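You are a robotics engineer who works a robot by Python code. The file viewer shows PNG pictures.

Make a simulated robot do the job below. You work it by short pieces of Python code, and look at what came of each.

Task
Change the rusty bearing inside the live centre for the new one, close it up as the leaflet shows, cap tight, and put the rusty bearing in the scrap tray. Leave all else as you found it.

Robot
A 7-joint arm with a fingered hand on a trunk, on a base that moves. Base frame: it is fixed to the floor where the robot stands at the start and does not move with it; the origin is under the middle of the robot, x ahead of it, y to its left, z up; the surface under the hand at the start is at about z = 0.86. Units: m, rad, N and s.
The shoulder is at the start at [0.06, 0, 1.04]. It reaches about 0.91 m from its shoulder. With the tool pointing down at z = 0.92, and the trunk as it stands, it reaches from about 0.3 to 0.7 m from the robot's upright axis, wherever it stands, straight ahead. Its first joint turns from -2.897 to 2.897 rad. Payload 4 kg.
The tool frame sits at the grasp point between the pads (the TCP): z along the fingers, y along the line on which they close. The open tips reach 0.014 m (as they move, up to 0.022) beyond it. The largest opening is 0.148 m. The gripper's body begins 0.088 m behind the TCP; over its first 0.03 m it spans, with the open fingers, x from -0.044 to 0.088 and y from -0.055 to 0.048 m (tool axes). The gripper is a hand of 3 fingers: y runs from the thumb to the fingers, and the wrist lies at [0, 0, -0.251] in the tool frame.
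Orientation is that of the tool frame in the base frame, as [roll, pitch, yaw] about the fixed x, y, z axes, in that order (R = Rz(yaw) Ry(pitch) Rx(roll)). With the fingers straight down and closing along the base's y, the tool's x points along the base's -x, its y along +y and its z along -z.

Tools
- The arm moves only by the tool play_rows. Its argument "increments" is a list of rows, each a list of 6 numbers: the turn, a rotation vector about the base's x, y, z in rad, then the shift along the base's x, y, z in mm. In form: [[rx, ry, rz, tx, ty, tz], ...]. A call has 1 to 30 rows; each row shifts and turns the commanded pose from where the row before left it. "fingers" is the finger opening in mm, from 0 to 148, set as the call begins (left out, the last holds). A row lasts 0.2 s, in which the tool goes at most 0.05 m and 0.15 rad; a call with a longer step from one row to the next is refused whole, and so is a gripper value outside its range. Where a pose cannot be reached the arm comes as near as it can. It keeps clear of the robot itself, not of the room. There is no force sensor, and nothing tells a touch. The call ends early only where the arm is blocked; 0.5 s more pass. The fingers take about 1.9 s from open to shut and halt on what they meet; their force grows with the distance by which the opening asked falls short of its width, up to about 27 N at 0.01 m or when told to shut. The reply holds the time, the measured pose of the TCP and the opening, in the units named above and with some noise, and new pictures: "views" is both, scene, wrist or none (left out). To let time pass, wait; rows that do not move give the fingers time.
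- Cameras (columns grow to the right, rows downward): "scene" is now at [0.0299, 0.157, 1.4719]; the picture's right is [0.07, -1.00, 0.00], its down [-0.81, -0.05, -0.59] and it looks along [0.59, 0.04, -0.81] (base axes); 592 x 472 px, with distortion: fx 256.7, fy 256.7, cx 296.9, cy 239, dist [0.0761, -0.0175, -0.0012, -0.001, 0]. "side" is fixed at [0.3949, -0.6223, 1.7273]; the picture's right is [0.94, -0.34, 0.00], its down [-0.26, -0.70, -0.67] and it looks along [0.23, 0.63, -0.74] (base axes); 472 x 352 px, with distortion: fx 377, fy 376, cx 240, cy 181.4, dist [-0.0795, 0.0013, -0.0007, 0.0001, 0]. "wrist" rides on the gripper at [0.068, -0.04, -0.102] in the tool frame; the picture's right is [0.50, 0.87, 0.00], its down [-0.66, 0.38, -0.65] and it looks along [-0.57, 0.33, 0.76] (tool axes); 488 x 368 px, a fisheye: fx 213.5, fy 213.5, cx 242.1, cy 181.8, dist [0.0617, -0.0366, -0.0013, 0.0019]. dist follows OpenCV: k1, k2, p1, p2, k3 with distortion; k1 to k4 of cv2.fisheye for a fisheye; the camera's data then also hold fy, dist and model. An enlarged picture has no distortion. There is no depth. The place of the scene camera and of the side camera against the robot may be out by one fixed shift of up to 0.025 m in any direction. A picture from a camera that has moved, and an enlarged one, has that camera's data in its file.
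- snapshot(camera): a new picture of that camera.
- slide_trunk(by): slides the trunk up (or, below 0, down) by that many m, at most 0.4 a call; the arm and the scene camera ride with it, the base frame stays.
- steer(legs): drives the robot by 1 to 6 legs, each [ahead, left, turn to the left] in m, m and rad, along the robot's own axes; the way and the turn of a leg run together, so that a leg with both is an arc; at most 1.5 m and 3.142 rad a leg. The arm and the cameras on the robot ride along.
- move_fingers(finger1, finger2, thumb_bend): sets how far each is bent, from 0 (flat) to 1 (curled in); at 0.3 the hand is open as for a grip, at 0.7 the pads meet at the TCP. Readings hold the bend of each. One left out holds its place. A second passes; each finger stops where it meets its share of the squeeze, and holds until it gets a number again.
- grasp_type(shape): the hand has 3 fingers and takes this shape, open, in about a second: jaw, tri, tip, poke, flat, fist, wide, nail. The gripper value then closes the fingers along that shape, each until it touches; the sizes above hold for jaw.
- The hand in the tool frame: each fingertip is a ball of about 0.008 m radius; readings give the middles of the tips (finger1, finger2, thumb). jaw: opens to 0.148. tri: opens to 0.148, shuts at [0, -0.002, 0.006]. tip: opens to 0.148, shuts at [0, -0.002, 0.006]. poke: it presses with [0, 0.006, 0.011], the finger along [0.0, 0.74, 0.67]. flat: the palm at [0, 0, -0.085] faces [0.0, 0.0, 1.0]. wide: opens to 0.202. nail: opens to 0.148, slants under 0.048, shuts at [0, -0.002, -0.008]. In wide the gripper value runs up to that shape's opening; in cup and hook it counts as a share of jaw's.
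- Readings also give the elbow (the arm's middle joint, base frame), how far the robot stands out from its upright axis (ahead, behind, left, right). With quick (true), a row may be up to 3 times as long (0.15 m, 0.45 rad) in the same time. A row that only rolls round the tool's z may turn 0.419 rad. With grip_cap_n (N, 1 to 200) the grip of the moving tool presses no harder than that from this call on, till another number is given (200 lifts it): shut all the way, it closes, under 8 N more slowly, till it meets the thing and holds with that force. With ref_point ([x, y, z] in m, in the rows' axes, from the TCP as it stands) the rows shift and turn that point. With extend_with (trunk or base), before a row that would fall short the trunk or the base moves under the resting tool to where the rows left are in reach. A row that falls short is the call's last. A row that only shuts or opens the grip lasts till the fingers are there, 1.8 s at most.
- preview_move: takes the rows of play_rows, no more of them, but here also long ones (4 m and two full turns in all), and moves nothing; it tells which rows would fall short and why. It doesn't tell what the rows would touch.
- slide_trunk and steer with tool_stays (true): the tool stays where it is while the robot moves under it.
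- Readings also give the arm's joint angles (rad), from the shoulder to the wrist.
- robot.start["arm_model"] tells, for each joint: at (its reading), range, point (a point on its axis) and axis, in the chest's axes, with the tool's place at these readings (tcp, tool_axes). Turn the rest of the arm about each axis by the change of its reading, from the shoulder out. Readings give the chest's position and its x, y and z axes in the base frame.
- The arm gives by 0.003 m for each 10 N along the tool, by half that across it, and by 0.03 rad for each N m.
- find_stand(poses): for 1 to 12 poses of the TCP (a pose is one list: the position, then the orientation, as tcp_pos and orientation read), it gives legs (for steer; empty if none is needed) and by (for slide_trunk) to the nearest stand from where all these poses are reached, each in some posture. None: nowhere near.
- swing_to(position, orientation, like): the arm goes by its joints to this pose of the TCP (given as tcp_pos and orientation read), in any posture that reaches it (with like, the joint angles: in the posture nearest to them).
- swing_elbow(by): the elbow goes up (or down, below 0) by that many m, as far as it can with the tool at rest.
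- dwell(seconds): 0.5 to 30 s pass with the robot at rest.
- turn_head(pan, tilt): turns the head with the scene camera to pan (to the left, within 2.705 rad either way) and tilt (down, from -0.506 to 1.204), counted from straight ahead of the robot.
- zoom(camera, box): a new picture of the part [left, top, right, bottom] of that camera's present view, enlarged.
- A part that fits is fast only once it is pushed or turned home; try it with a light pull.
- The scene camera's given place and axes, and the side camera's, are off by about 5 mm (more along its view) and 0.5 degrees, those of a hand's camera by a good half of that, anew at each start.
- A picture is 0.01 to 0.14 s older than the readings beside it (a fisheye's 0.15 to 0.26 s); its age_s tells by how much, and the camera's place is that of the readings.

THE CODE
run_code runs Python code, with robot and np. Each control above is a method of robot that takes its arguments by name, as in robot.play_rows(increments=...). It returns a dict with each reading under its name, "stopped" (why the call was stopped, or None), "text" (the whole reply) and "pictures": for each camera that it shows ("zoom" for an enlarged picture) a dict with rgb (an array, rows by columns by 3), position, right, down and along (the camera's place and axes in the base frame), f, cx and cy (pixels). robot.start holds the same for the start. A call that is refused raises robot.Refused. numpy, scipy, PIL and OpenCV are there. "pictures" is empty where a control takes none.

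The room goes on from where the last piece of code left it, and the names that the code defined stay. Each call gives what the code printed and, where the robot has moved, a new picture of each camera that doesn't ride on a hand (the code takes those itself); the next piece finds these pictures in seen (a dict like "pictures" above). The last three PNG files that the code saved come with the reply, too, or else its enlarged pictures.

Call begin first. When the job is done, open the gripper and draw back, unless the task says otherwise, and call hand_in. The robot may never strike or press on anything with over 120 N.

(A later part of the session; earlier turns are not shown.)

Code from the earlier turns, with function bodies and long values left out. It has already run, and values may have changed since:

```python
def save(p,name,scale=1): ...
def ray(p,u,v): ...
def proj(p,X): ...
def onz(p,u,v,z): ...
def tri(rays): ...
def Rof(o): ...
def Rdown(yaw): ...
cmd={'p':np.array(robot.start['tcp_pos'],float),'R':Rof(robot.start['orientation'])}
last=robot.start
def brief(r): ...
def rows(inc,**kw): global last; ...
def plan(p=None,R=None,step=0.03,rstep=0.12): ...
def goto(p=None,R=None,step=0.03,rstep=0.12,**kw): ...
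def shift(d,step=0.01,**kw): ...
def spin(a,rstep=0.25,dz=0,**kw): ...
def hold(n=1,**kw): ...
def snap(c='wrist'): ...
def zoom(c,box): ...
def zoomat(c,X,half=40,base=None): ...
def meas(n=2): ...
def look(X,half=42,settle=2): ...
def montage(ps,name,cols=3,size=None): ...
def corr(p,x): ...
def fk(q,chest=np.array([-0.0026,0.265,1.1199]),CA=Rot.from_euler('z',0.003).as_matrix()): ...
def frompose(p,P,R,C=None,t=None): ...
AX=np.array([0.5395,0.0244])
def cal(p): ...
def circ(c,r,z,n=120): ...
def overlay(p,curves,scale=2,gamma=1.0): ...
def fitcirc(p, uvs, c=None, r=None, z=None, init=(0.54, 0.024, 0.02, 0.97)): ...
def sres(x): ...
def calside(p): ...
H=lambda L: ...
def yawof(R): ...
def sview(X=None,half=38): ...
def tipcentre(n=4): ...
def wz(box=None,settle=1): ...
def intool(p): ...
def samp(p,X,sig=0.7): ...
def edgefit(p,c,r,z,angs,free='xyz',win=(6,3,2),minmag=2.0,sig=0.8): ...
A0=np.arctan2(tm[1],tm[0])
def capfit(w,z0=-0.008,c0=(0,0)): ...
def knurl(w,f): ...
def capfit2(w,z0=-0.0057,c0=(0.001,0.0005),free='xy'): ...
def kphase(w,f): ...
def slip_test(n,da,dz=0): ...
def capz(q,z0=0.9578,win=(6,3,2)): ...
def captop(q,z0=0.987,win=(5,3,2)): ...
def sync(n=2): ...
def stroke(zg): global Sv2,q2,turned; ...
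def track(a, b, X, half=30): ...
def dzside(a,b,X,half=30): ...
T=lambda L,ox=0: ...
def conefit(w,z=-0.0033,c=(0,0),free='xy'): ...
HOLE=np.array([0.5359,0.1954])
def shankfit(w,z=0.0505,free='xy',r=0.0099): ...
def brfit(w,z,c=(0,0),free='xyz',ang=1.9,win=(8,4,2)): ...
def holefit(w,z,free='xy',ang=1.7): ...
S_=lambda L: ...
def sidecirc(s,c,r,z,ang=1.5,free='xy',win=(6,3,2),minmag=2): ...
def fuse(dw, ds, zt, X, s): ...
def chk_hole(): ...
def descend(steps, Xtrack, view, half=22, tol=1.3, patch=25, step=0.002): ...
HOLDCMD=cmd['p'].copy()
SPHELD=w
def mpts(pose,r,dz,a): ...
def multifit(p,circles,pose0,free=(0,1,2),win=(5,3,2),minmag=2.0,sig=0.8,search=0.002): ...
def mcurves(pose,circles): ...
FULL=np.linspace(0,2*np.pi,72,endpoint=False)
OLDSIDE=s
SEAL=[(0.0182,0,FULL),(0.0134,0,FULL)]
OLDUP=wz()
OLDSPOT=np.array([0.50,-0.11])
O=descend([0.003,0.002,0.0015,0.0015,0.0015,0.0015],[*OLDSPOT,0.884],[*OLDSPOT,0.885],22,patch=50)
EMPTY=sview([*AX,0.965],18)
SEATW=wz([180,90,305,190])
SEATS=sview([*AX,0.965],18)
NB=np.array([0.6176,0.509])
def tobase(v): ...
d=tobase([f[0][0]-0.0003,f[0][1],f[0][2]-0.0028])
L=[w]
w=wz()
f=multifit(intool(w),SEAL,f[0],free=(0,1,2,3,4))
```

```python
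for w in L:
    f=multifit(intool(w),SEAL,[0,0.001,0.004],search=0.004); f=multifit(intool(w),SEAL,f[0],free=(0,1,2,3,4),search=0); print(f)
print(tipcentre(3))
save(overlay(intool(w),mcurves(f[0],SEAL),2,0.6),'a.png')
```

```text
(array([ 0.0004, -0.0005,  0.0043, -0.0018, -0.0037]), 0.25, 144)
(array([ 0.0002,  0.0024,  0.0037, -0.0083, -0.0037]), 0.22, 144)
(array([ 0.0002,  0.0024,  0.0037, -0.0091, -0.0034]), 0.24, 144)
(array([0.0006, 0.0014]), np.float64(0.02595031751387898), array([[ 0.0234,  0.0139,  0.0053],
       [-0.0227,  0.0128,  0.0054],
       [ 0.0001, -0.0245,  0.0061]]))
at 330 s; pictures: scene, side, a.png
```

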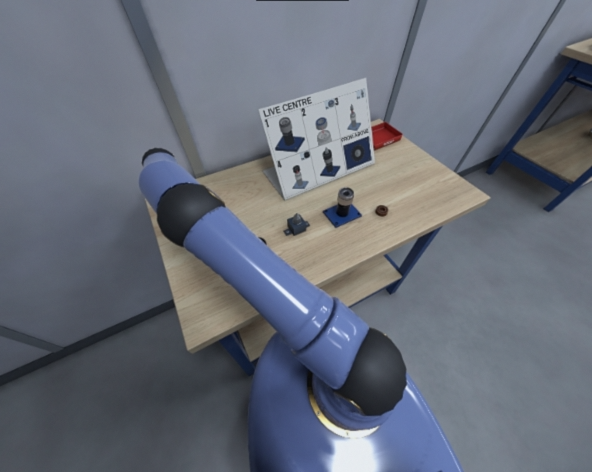

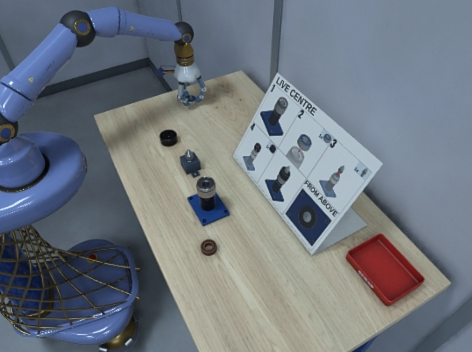

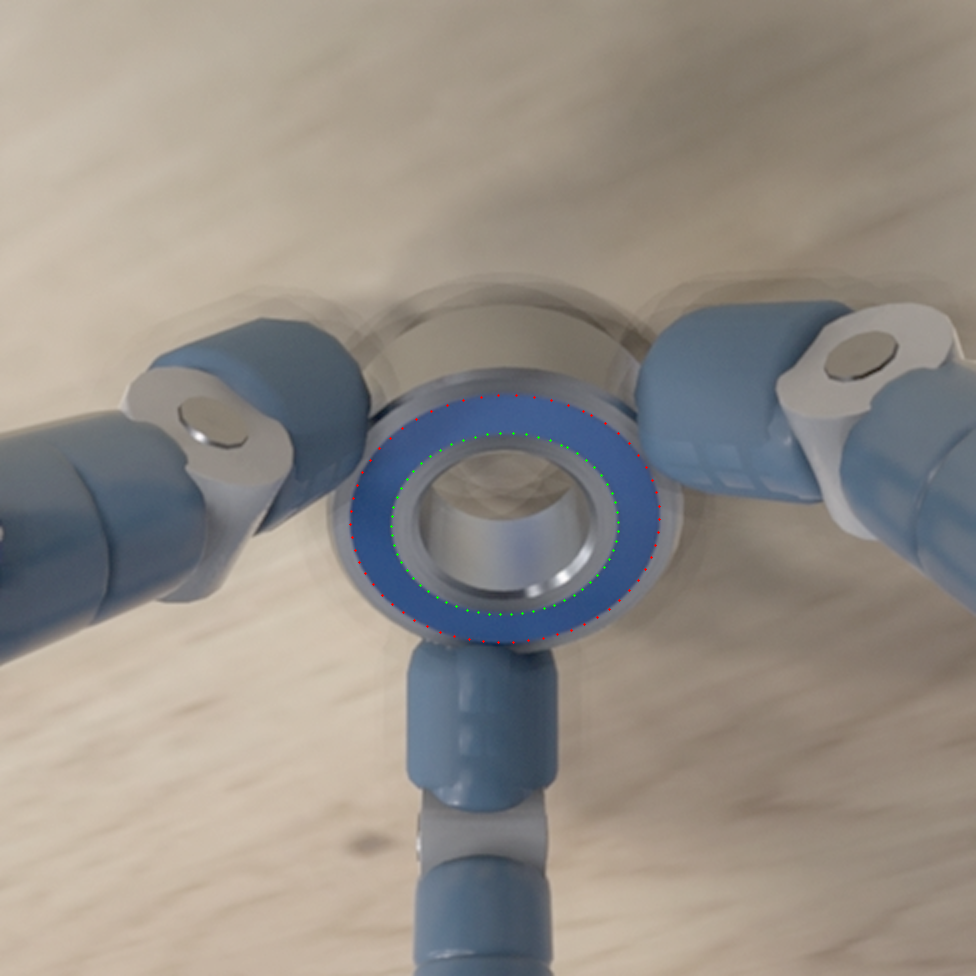

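```python
shift([0,0,-0.0125],step=0.002); hold(2); hold(3,fingers=50); hold(1)
w=wz(); f=multifit(intool(w),SEAL,[0,0.002,0.004],search=0.003); print(f)
d=tobase([f[0][0]-0.0003,f[0][1]-0.0005,f[0][2]-0.0022]); shift(d,step=0.002); hold(3)
w=wz(); f=multifit(intool(w),SEAL,[0,0,0.0028],search=0.003); print(f); L=[w]; brief(last)
```

```text
(array([0.0003, 0.0023, 0.0022, 0.    , 0.    ]), 0.25, 144)
(array([-0.0002,  0.0012,  0.0019,  0.    ,  0.    ]), 0.25, 144)
t 336.2 tcp [0.6206, 0.5101, 0.8786] ori [-3.14, 0.003, 2.303] w 0.0494 bend [0.57, 0.56, 0.57] q [-0.642, 1.115, -0.494, 1.005, 0.49, 1.124, -0.552] stop None
at 336 s; pictures: scene, side, 740_zoom.png, 744_zoom.png
```

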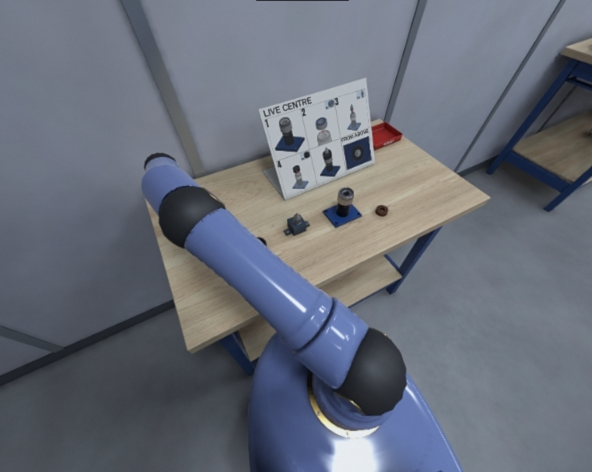

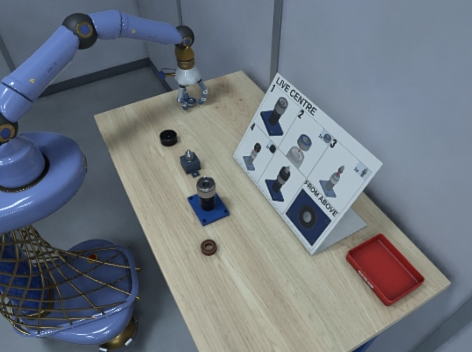

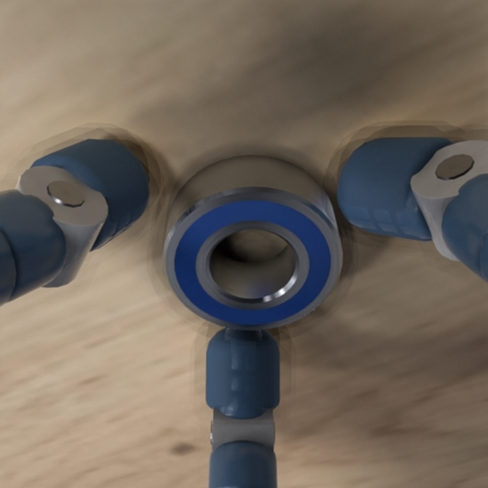

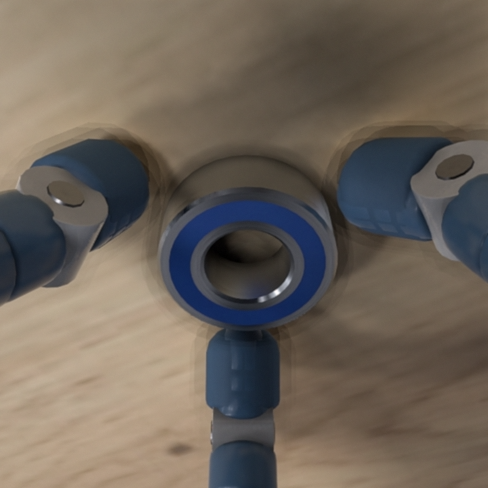

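```python
def bfit(w,p0):
    f=multifit(intool(w),SEAL,list(p0[:3]),search=0.003); return multifit(intool(w),SEAL,f[0],free=(0,1,2,3,4),search=0)
hold(4,fingers=0,grip_cap_n=5); hold(3,fingers=0,grip_cap_n=12); brief(last)
w=wz(); f=bfit(w,f[0]); print('shut',f); L=[w]
shift([0,0,0.012],step=0.003); hold(1)
w=wz(); f=bfit(w,f[0]); print('up',f); L.append(w); brief(last)
if f[1]<0.4 and f[0][2]<0.0035:
    goto([*cmd['p'][:2],1.02],step=0.015); off=tobase([f[0][0],f[0][1],0])
    goto([AX[0]-off[0],AX[1]-off[1],1.02],step=0.025); goto([*cmd['p'][:2],0.992],step=0.007); hold(2)
    w=wz(); f=bfit(w,f[0]); print('there',f); L.append(w); brief(last); s=sview([*AX,0.975],20); save(s,'b.png',2)
montage(L,'a.png')
```

```text
t 338.5 tcp [0.6207, 0.5103, 0.8787] ori [-3.14, 0.003, 2.303] w 0.0369 bend [0.6, 0.6, 0.61] q [-0.642, 1.115, -0.494, 1.004, 0.489, 1.124, -0.552] stop None
shut (array([-0.0001,  0.002 ,  0.0013,  0.0032, -0.0119]), 0.24, 144)
up (array([-0.0001,  0.002 ,  0.0013,  0.004 , -0.0129]), 0.24, 144)
t 340.6 tcp [0.6213, 0.5103, 0.8902] ori [-3.14, 0.003, 2.303] w 0.0371 bend [0.6, 0.6, 0.61] q [-0.642, 1.098, -0.496, 1.0, 0.482, 1.145, -0.546] stop None
there (array([-0.    ,  0.0022,  0.0012, -0.0013, -0.0061]), 0.25, 144)
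t 349.2 tcp [0.538, 0.0239, 0.9893] ori [-3.14, 0.002, 2.304] w 0.0367 bend [0.6, 0.6, 0.61] q [0.073, 0.742, -0.62, 1.412, 0.449, 1.129, -1.494] stop None
at 349 s; pictures: scene, side, b.png, a.png
```

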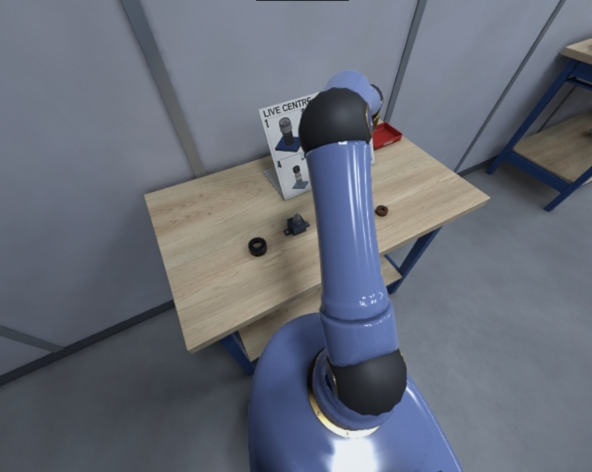

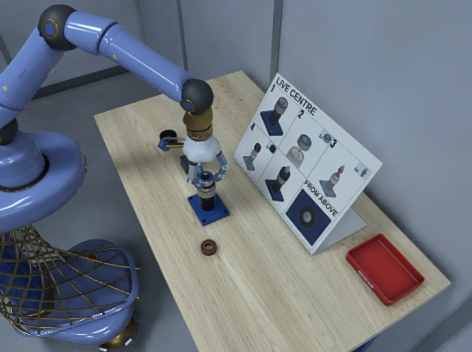

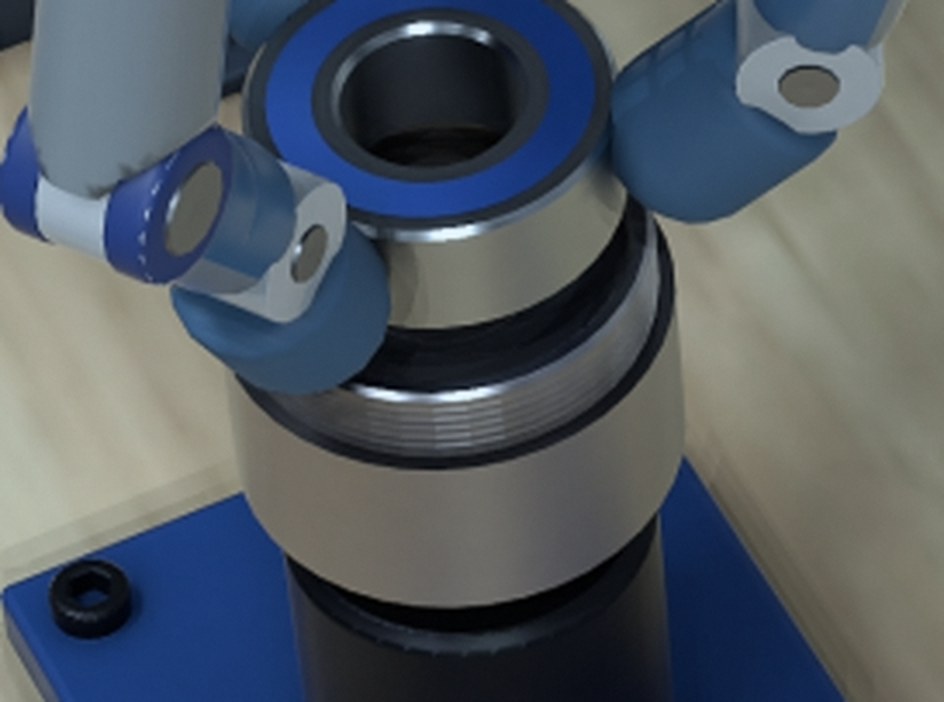

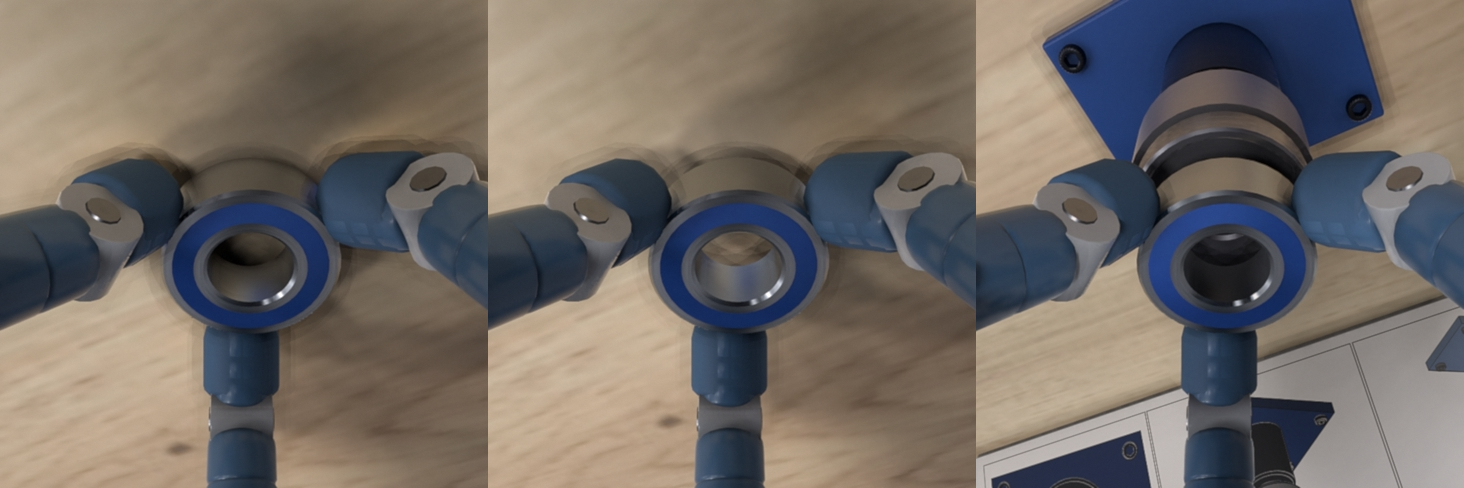

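```python
p=intool(SEATW)
h=fitcirc(p,H([(497,425),(385,520),(609,520),(497,623)]),z=0.995-0.9613,init=(0,0,0.011,0)); print(h)
h=edgefit(p,h[0],h[1],0.0337,FULL,free='xyr',win=(2,1.5),minmag=1); print('hole w',h)
aw=A0+np.linspace(-1.25,1.25,60)
sh=edgefit(p,h[0][:2],0.0259,0.039,A0+np.linspace(-1.6,1.6,70),free='zr',win=(4,2)); print('shoulder w',sh)
sh2=edgefit(p,h[0][:2],sh[0][3],sh[0][2],aw,free='xy',win=(4,2)); print(sh2)
a0=np.arctan2(SEATS['position'][1]-AX[1],SEATS['position'][0]-AX[0])
hs=fitcirc(SEATS,H([(440,272),(329,195),(549,185),(442,106)]),z=0.9613,init=(0.54,0.024,0.011,0)); print('hole s',hs)
as_=a0+np.linspace(-0.8,1.5,60)
ss=edgefit(SEATS,AX,0.0257,0.956,as_,free='zr',win=(4,2)); print('shoulder s',ss)
bs=edgefit(SEATS,AX,0.0257,0.932,a0+np.linspace(-1.4,1.4,60),free='xyr',win=(4,2)); print('bottom s',bs)
montage([overlay(p,[circ(h[0],h[0][3],h[0][2]),circ(sh[0],sh[0][3],sh[0][2])],2,0.8),overlay(SEATS,[circ(hs[0],hs[1],hs[2]),circ(AX,ss[0][3],ss[0][2]),circ(bs[0],bs[0][3],bs[0][2])],2,0.8)],'a.png',cols=2,size=780)
```

```text
(array([ 0.0002, -0.001 ]), np.float64(0.011230179648256693), 0.03369999999999995, array([ 0.04, -0.04, -0.04,  0.03]))
hole w (array([ 0.0004, -0.0011,  0.0337,  0.0114]), 0.12815078222304976, 62)
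shoulder w (array([ 0.0004, -0.0011,  0.0389,  0.026 ]), 0.008843157526632516, 67)
(array([ 0.0004, -0.0011,  0.0389,  0.026 ]), 0.21763597321545175, 59)
hole s (array([0.5393, 0.0244]), np.float64(0.011156262380926207), 0.9613, array([ 0.08, -0.08, -0.08,  0.08]))
shoulder s (array([0.5395, 0.0244, 0.9557, 0.0257]), 0.2243639315625865, 60)
bottom s (array([0.5394, 0.0241, 0.932 , 0.0258]), 0.023450976598148474, 58)
at 349 s; pictures: a.png
```

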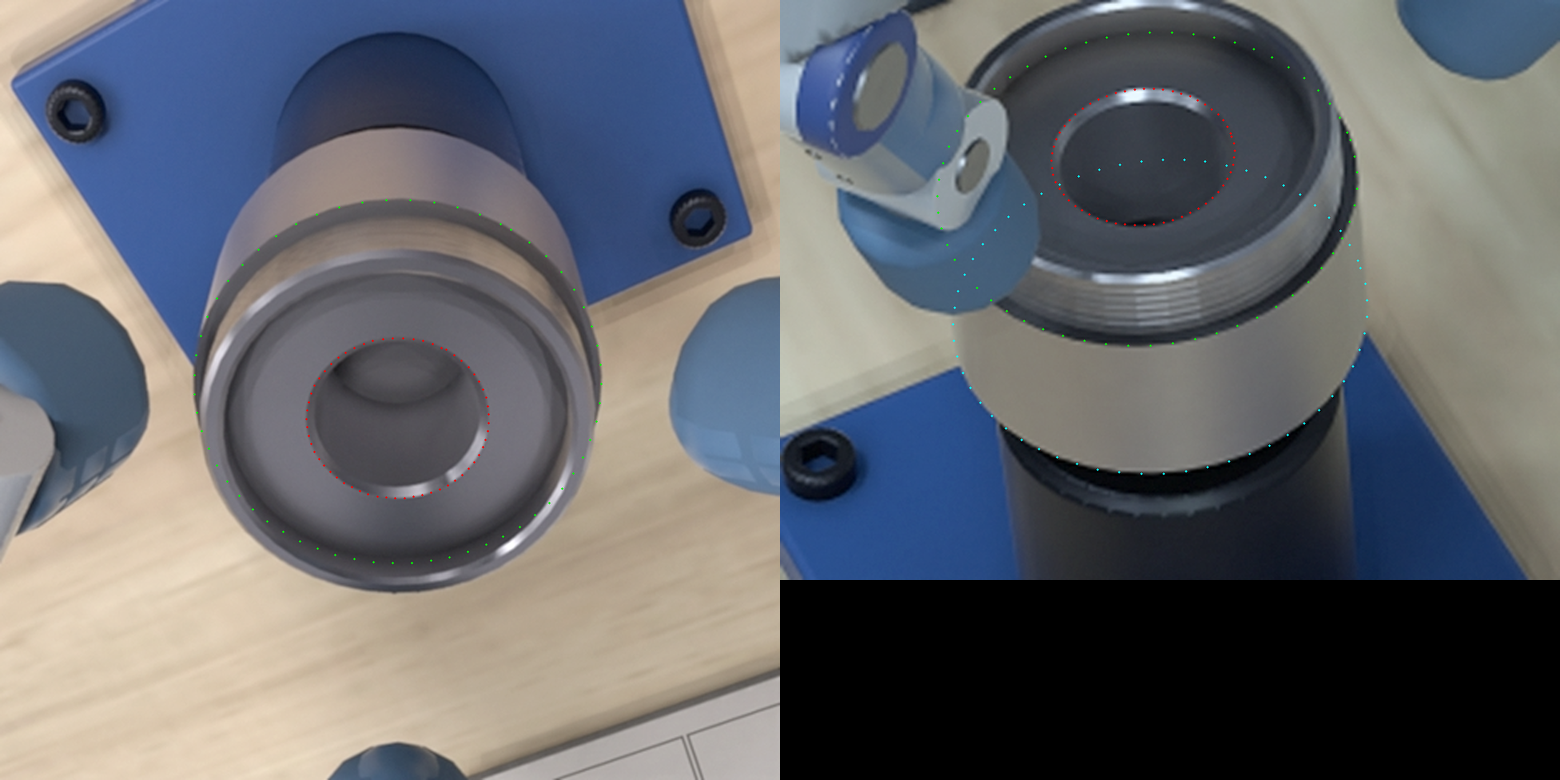

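```python
AXS=np.array([0.5393,0.0243])
SHO=[(0.026,0,A0+np.linspace(-1.1,1.1,60))]
bp=f[0].copy()
def chk_bearing():
    global bp
    w=wz(); s=sview([*AX,0.98],20); zt=cmd['p'][2]
    fb=bfit(w,bp); bp=fb[0]
    sh=multifit(intool(w),SHO,[bp[0],bp[1],zt-0.956],free=(0,1),search=0.002)
    dw=tobase(np.r_[sh[0][:2]-bp[:2],0])
    fs=multifit(s,[(0.018,0,FULL),(0.0132,0,FULL)],[*AXS,zt-bp[2]],free=(0,1),search=0.004); ds=AXS-fs[0][:2]
    x,e=fuse(dw,ds,zt,[*AX,0.965],s)
    print('held',fb,'sh',sh[1:],'side',fs[1:],'dw',dw*1000,'ds',ds*1000); print('offset mm',x*1000,'res',e*1000,'bearing top z',round(zt-bp[2]-x[2],4))
    montage([overlay(intool(w),mcurves(bp,SEAL)+mcurves(sh[0],SHO),2,0.8),overlay(s,mcurves(fs[0],SEAL),2,0.8)],'a.png',cols=2,size=780)
    return x
x=chk_bearing()
```

```text
held (array([-0.    ,  0.0022,  0.0013, -0.0018, -0.0068]), 0.25, 144) sh (0.25, 60) side (0.52, 140) dw [-0.1913 -0.5601 -0.    ] ds [-0.3236  1.2502]
offset mm [-0.8626 -0.1908  1.528 ] res [ 0.2426  0.0922 -0.2426 -0.0922] bearing top z 0.9892
at 350 s; pictures: scene, side, a.png
```

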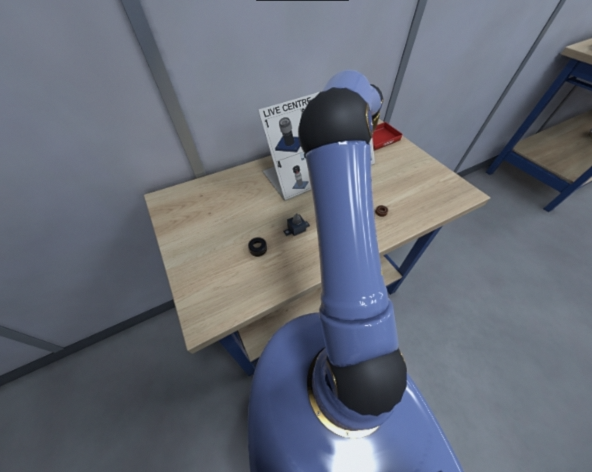

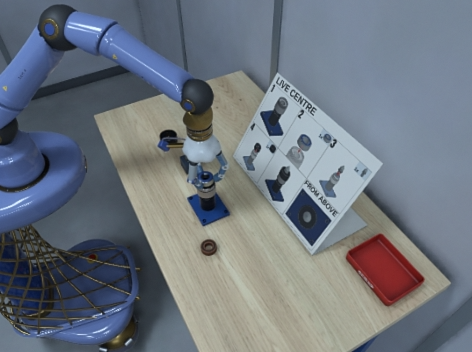

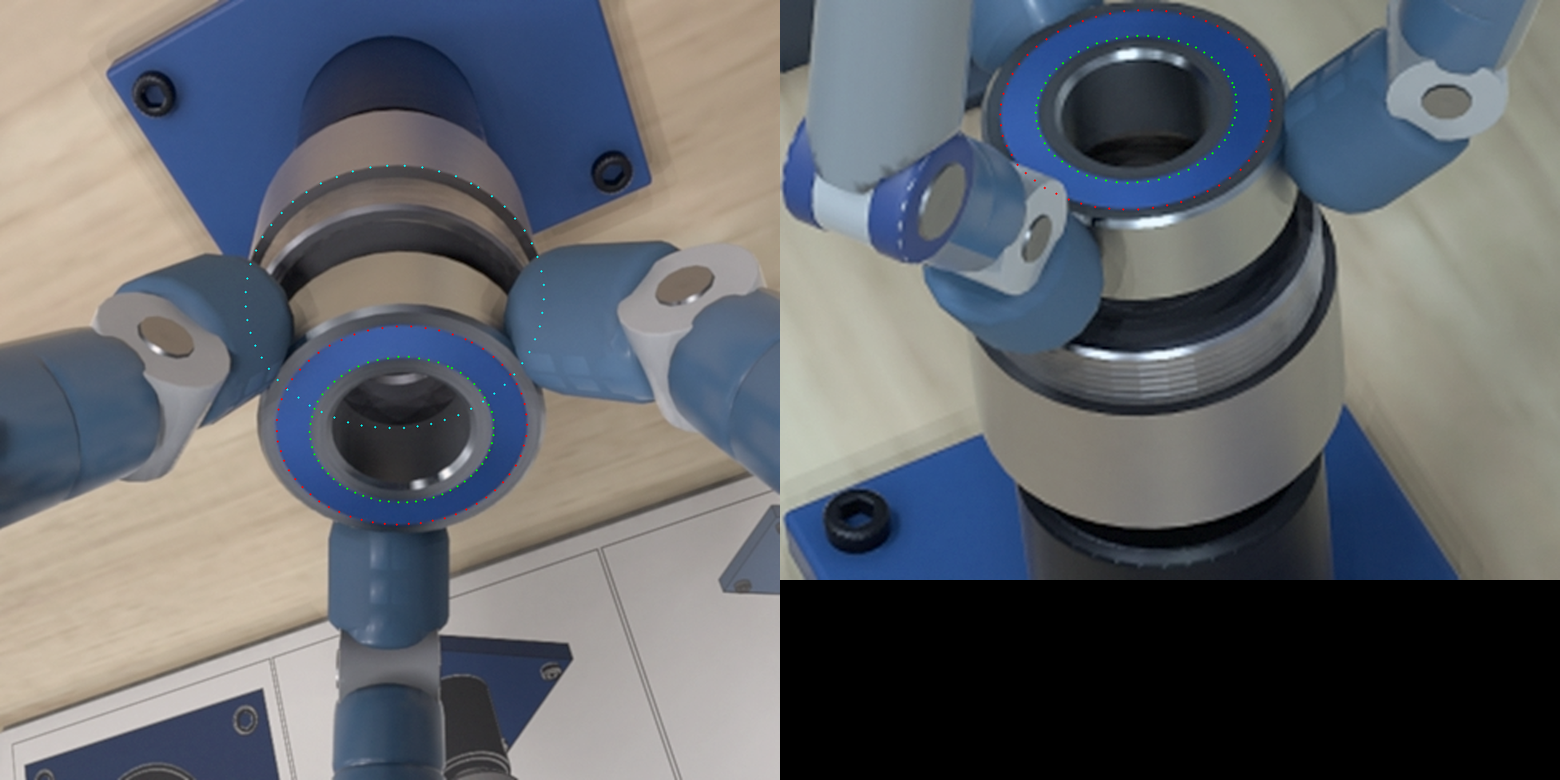

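```python
shift([-0.0007,-0.0002,-0.0045],step=0.0015); hold(3); x=chk_bearing()
for i in range(3):
    if np.linalg.norm(x[:2])<0.0003: break
    shift([x[0]*0.8,x[1]*0.8,0]); hold(3); x=chk_bearing()
```

```text
held (array([-0.    ,  0.0022,  0.0012, -0.0016, -0.0062]), 0.25, 144) sh (0.24, 59) side (0.49, 140) dw [ 0.1318 -0.8437 -0.    ] ds [0.0005 0.5775]
offset mm [-0.4197 -0.546   1.1857] res [ 0.1902  0.0768 -0.1902 -0.0768] bearing top z 0.9851
held (array([-0.    ,  0.0022,  0.0012, -0.0011, -0.0061]), 0.25, 144) sh (0.24, 59) side (0.47, 140) dw [ 0.1336 -0.841  -0.    ] ds [-0.0027  0.5792]
offset mm [-0.4228 -0.5466  1.1877] res [ 0.1898  0.0774 -0.1898 -0.0774] bearing top z 0.9851
held (array([-0.    ,  0.0021,  0.0012, -0.001 , -0.0057]), 0.25, 144) sh (0.24, 59) side (0.48, 140) dw [ 0.1512 -0.845  -0.    ] ds [0.0042 0.5946]
offset mm [-0.4205 -0.5501  1.208 ] res [ 0.1905  0.0784 -0.1905 -0.0784] bearing top z 0.9851
held (array([-0.    ,  0.0022,  0.0013, -0.0016, -0.0066]), 0.25, 144) sh (0.02, 58) side (0.53, 140) dw [ 1.1356 -0.1743  0.    ] ds [1.0529 0.8094]
offset mm [0.7547 0.0275 0.8203] res [ 0.139   0.0578 -0.139  -0.0578] bearing top z 0.9854
at 356 s; pictures: scene, side, a.png
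```

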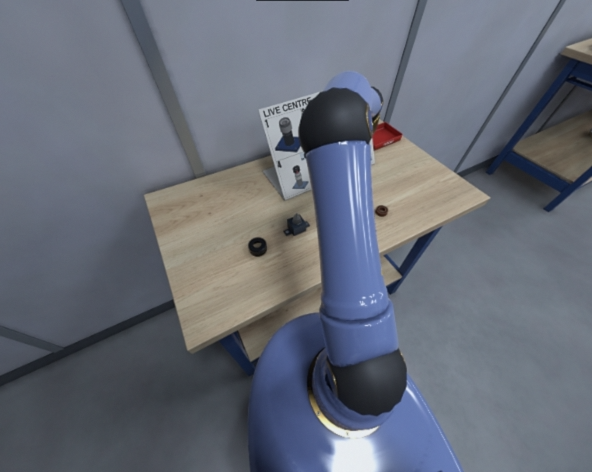

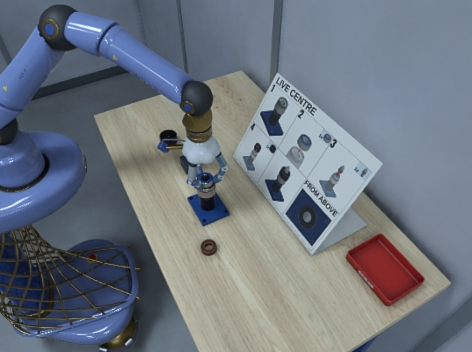

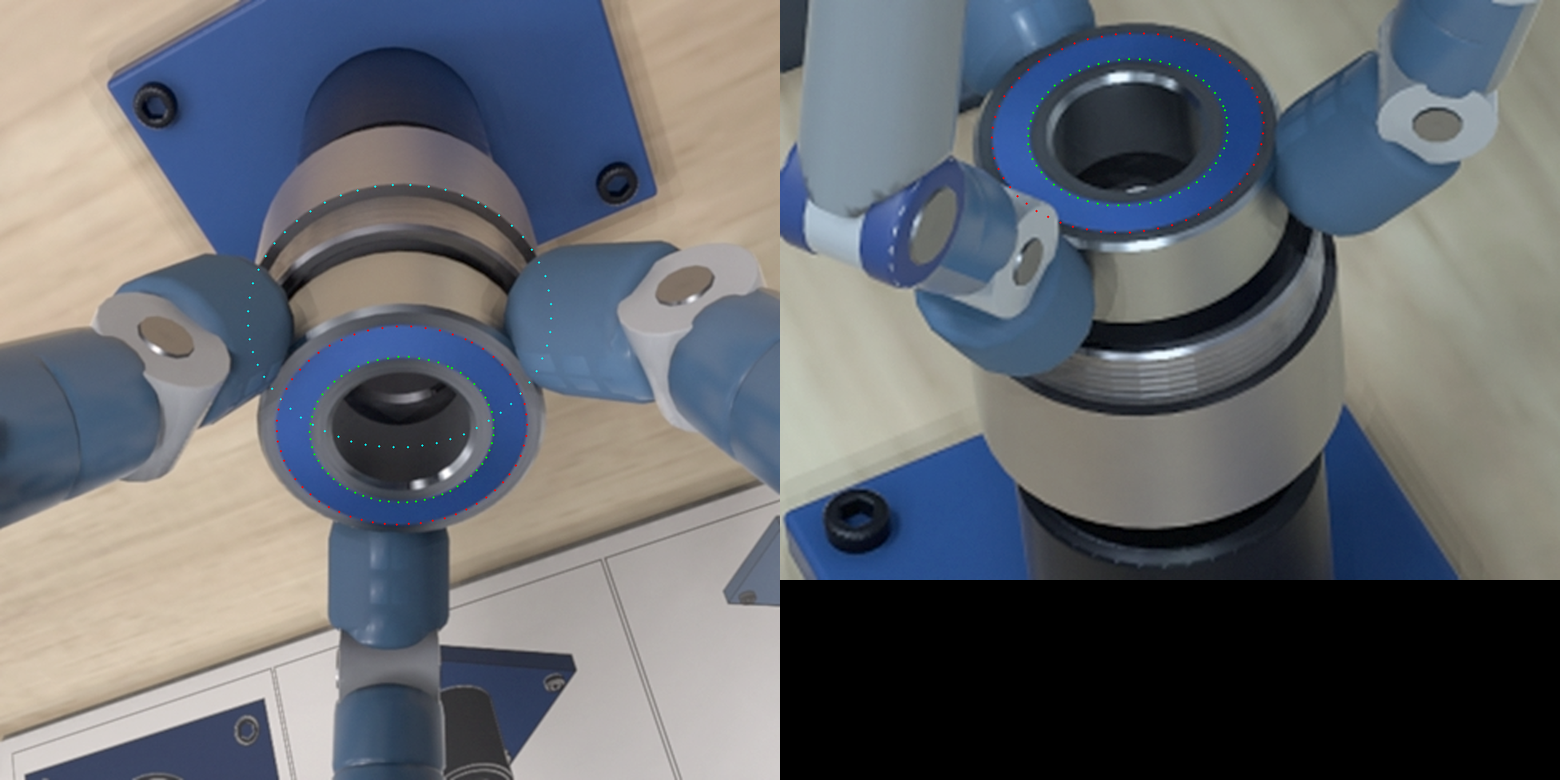

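```python
shift([0.0006,0,-0.0015],step=0.002); hold(2); x=chk_bearing()
for i in range(4):
    c=np.clip(x[:2]*0.5,-0.0004,0.0004)
    shift([c[0],c[1],-0.0015],step=0.002); hold(2); x=chk_bearing(); print('   cmd z',cmd['p'][2])
    if x[2]<-0.0005 or np.linalg.norm(bp[3:])>0.04: break
```

```text
held (array([-0.    ,  0.0022,  0.0012, -0.0008, -0.0064]), 0.26, 144) sh (0.0, 58) side (0.49, 140) dw [0.0398 0.2038 0.    ] ds [-0.033   1.1672]
offset mm [-0.328   0.4043  0.7979] res [ 0.1402  0.0585 -0.1402 -0.0585] bearing top z 0.984
held (array([-0.0005,  0.002 ,  0.0012, -0.0085,  0.001 ]), 0.25, 144) sh (0.01, 57) side (0.51, 140) dw [-0.2409  0.7171  0.    ] ds [-0.3324  1.6436]
offset mm [-0.6093  0.911   0.7683] res [ 0.1279  0.0543 -0.1279 -0.0543] bearing top z 0.9826
   cmd z 0.9844999999999997
held (array([-0.0003,  0.002 ,  0.0011, -0.0077,  0.0001]), 0.26, 144) sh (0.02, 53) side (0.51, 140) dw [ 0.3654 -0.7148 -0.    ] ds [0.2504 0.248 ]
offset mm [-0.0311 -0.5106  0.7972] res [ 0.1269  0.0548 -0.1269 -0.0548] bearing top z 0.9811
   cmd z 0.9829999999999998
held (array([-0.0003,  0.0019,  0.0011, -0.0111,  0.0015]), 0.25, 144) sh (0.05, 53) side (0.5, 140) dw [-0.1979 -0.4196 -0.    ] ds [-0.0634 -0.6847]
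offset mm [-0.0216 -0.4639 -0.2538] res [ 0.0075  0.0033 -0.0075 -0.0033] bearing top z 0.9807
   cmd z 0.9814999999999998
held (array([ 0.    ,  0.0021,  0.0011, -0.0082, -0.0022]), 0.25, 144) sh (0.01, 50) side (0.5, 140) dw [ 0.2114 -0.253  -0.    ] ds [0.1453 0.2477]
offset mm [-0.0006 -0.146   0.4125] res [ 0.0659  0.0295 -0.0659 -0.0295] bearing top z 0.9784
   cmd z 0.9799999999999999
at 362 s; pictures: scene, side, a.png
```

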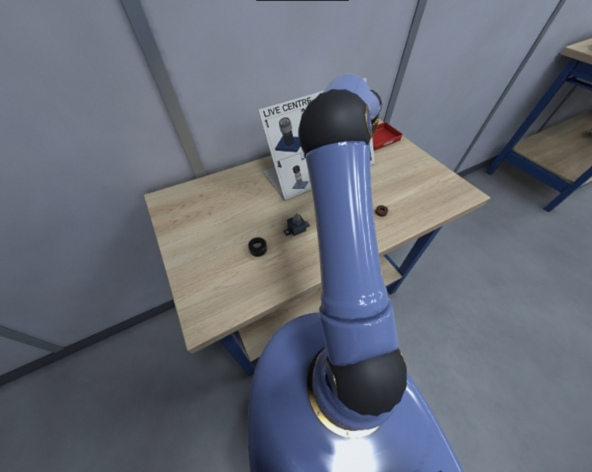

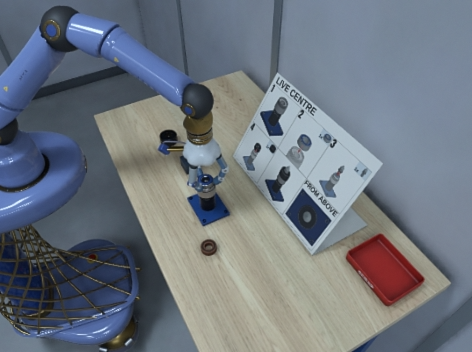

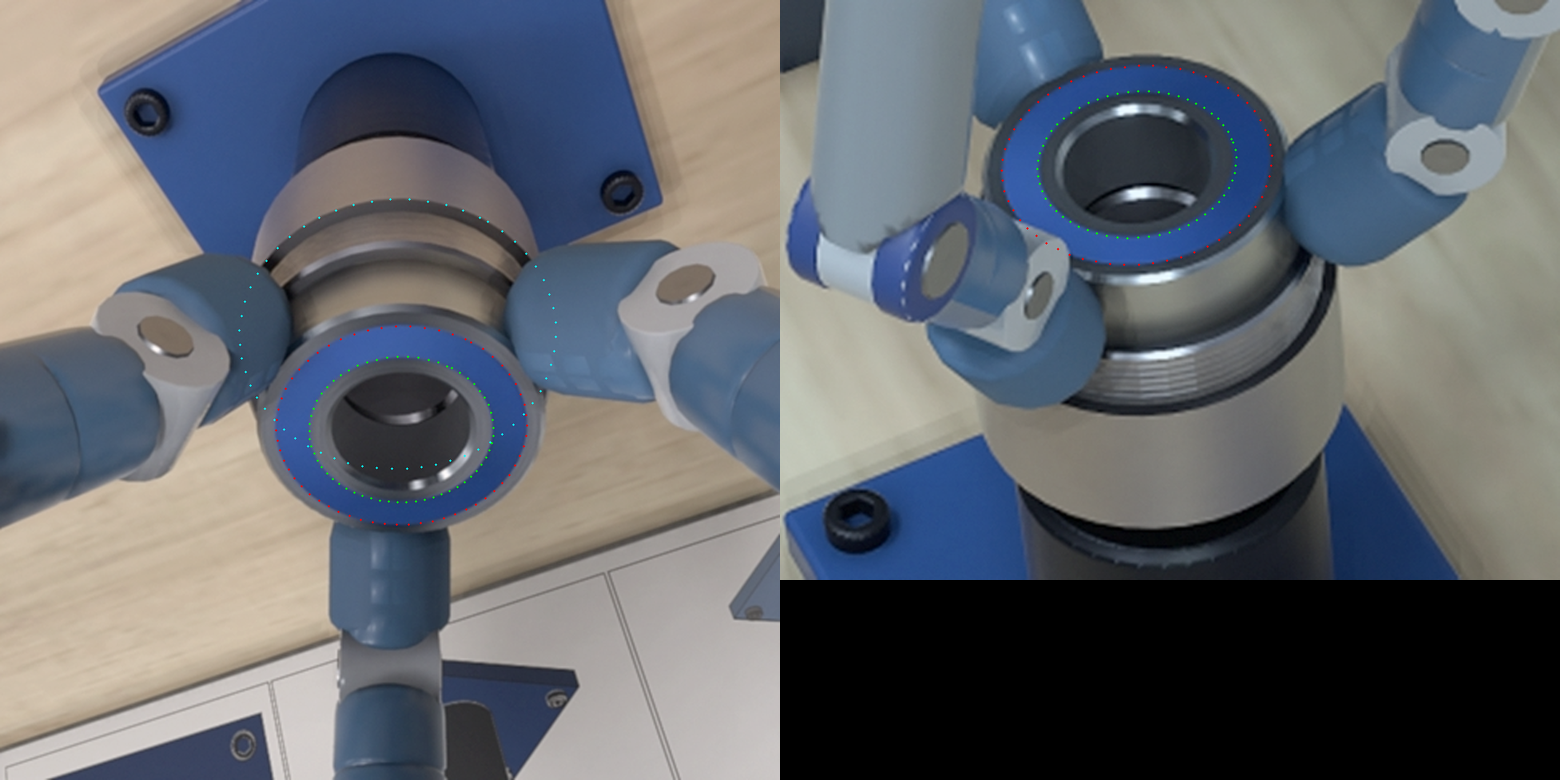

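```python
for i in range(2):
    shift([0,0,-0.0013],step=0.002); hold(2); x=chk_bearing(); print('   cmd z',cmd['p'][2])
shift([0,0,0.001]); hold(4,fingers=56); shift([0,0,0.017],step=0.005); hold(2)
s=sview([*AX,0.975],20); w=wz()
SS=[(0.018,0,FULL),(0.0132,0,FULL)]
print('new',multifit(s,SS,[*AXS,0.9773],free=(0,1)),multifit(s,SS,[*AXS,0.9773],free=(0,1,3,4)),'old',multifit(OLDSIDE,SS,[*AXS,0.9773],free=(0,1)),multifit(OLDSIDE,SS,[*AXS,0.9773],free=(0,1,3,4)))
fb=bfit(w,[0,0.002,0.018]); print(fb, multifit(intool(w),SHO,[fb[0][0],fb[0][1],fb[0][2]+0.0213],free=(0,1)))
montage([OLDSIDE,s],'a.png',cols=2,size=750); save(w,'b.png',1.5)
```

```text
held (array([ 0.0001,  0.0021,  0.0011, -0.0087, -0.0049]), 0.25, 144) sh (0.01, 50) side (0.5, 141) dw [-0.0569 -0.2104 -0.    ] ds [-0.0288 -0.0479]
offset mm [-0.0935 -0.1692  0.1156] res [ 0.0422  0.0192 -0.0422 -0.0192] bearing top z 0.9775
   cmd z 0.9786999999999999
held (array([ 0.0002,  0.002 ,  0.001 , -0.007 , -0.0082]), 0.25, 144) sh (0.01, 49) side (0.51, 140) dw [-0.4565 -0.1354 -0.    ] ds [-0.2397 -0.9415]
offset mm [-0.0411 -0.2984 -0.6952] res [-0.0637 -0.0294  0.0637  0.0294] bearing top z 0.9771
   cmd z 0.9773999999999999
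new (array([0.5394, 0.0243, 0.9773, 0.    , 0.    ]), 0.51, 142) (array([0.5394, 0.0243, 0.9773, 0.0053, 0.0002]), 0.5, 142) old (array([0.5393, 0.0243, 0.9773, 0.    , 0.    ]), 0.24, 140) (array([ 0.5393,  0.0243,  0.9773,  0.0016, -0.0039]), 0.24, 140)
(array([-0.    ,  0.0024,  0.0175, -0.0018, -0.0047]), 0.26, 144) (array([-0.    ,  0.0021,  0.0388,  0.    ,  0.    ]), 0.02, 60)
at 369 s; pictures: scene, side, a.png, b.png
```

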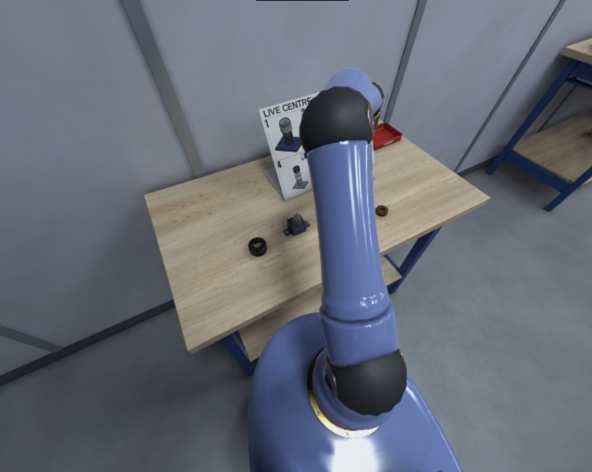

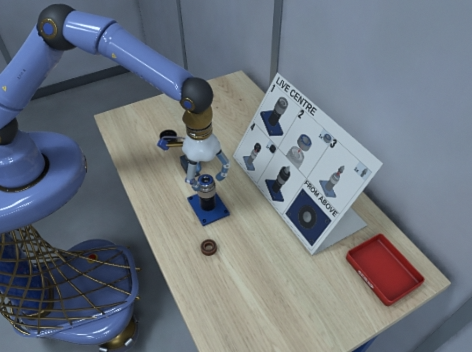

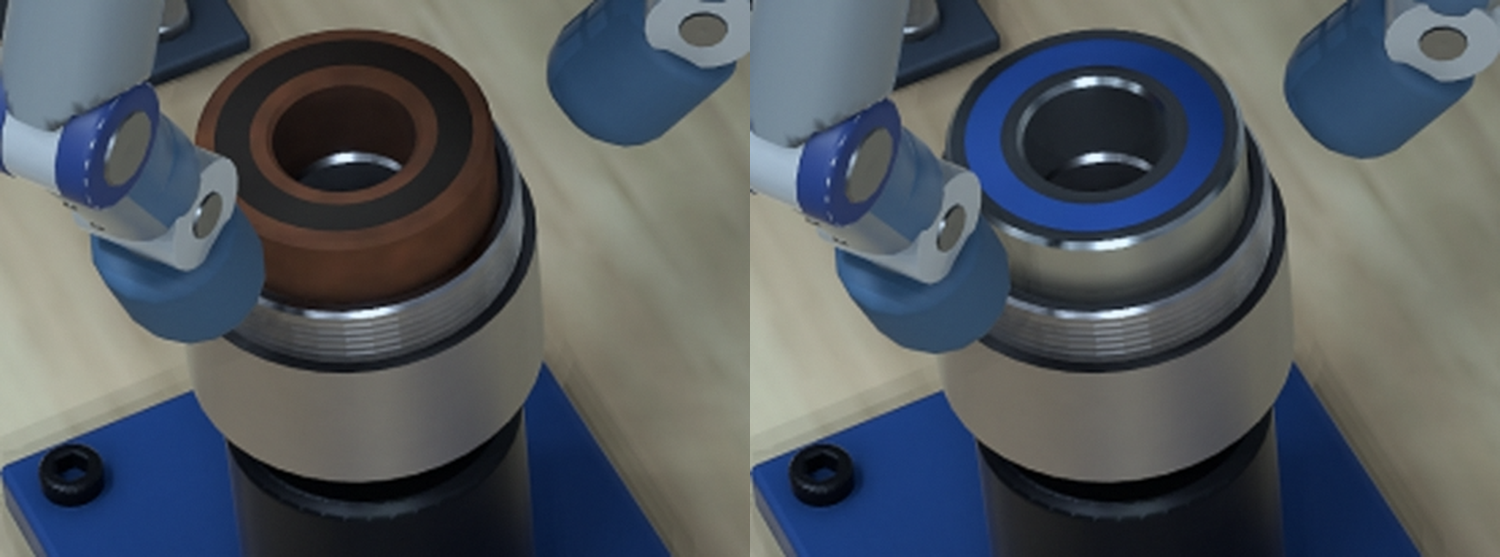

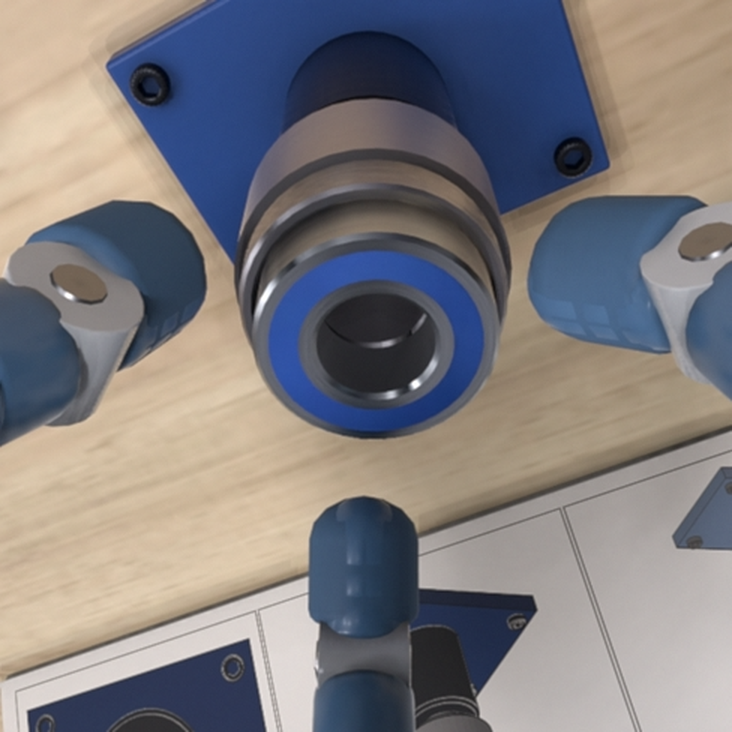

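```python
print('cmd',cmd['p'],'true est',np.r_[AXS-tobase([0,0.0022,0])[:2],0.9773+0.0175])
goto([*cmd['p'][:2],1.03]); hold(1,fingers=46); goto([*HOLDCMD[:2],1.03]); goto([*HOLDCMD[:2],0.95],step=0.02); hold(2)
CONE=[(0.012,0,A0+np.linspace(-1.5,1.5,60))]
w=wz(); f=multifit(intool(w),CONE,[0,0,0.95-0.9165-0.0033],free=(0,1),search=0.003); print(f)
shift(tobase([f[0][0]+0.0003,f[0][1],0]))
goto([*cmd['p'][:2],0.9168],step=0.008); hold(2)
w2=wz(); f2=multifit(intool(w2),CONE,[0,0,-0.0033],free=(0,1),search=0.003); print(f2); brief(last)
montage([overlay(intool(w),mcurves(f[0],CONE),2,0.8),overlay(intool(w2),mcurves(f2[0],CONE),2,0.8),SPHELD,sview([*HOLE,0.915],22)],'a.png',cols=2,size=650)
```

```text
cmd [0.5363 0.0217 0.9954] true est [0.5377 0.0228 0.9948]
(array([-0.0001, -0.0008,  0.0302,  0.    ,  0.    ]), 0.23, 52)
(array([-0.0002,  0.0008, -0.0033,  0.    ,  0.    ]), 0.26, 40)
t 377.0 tcp [0.5323, 0.1942, 0.9169] ori [3.141, 0.002, 2.304] w 0.0461 bend [0.58, 0.58, 0.58] q [-0.276, 0.698, -0.565, 1.738, 0.478, 0.845, -1.244] stop None
at 377 s; pictures: scene, side, a.png
```

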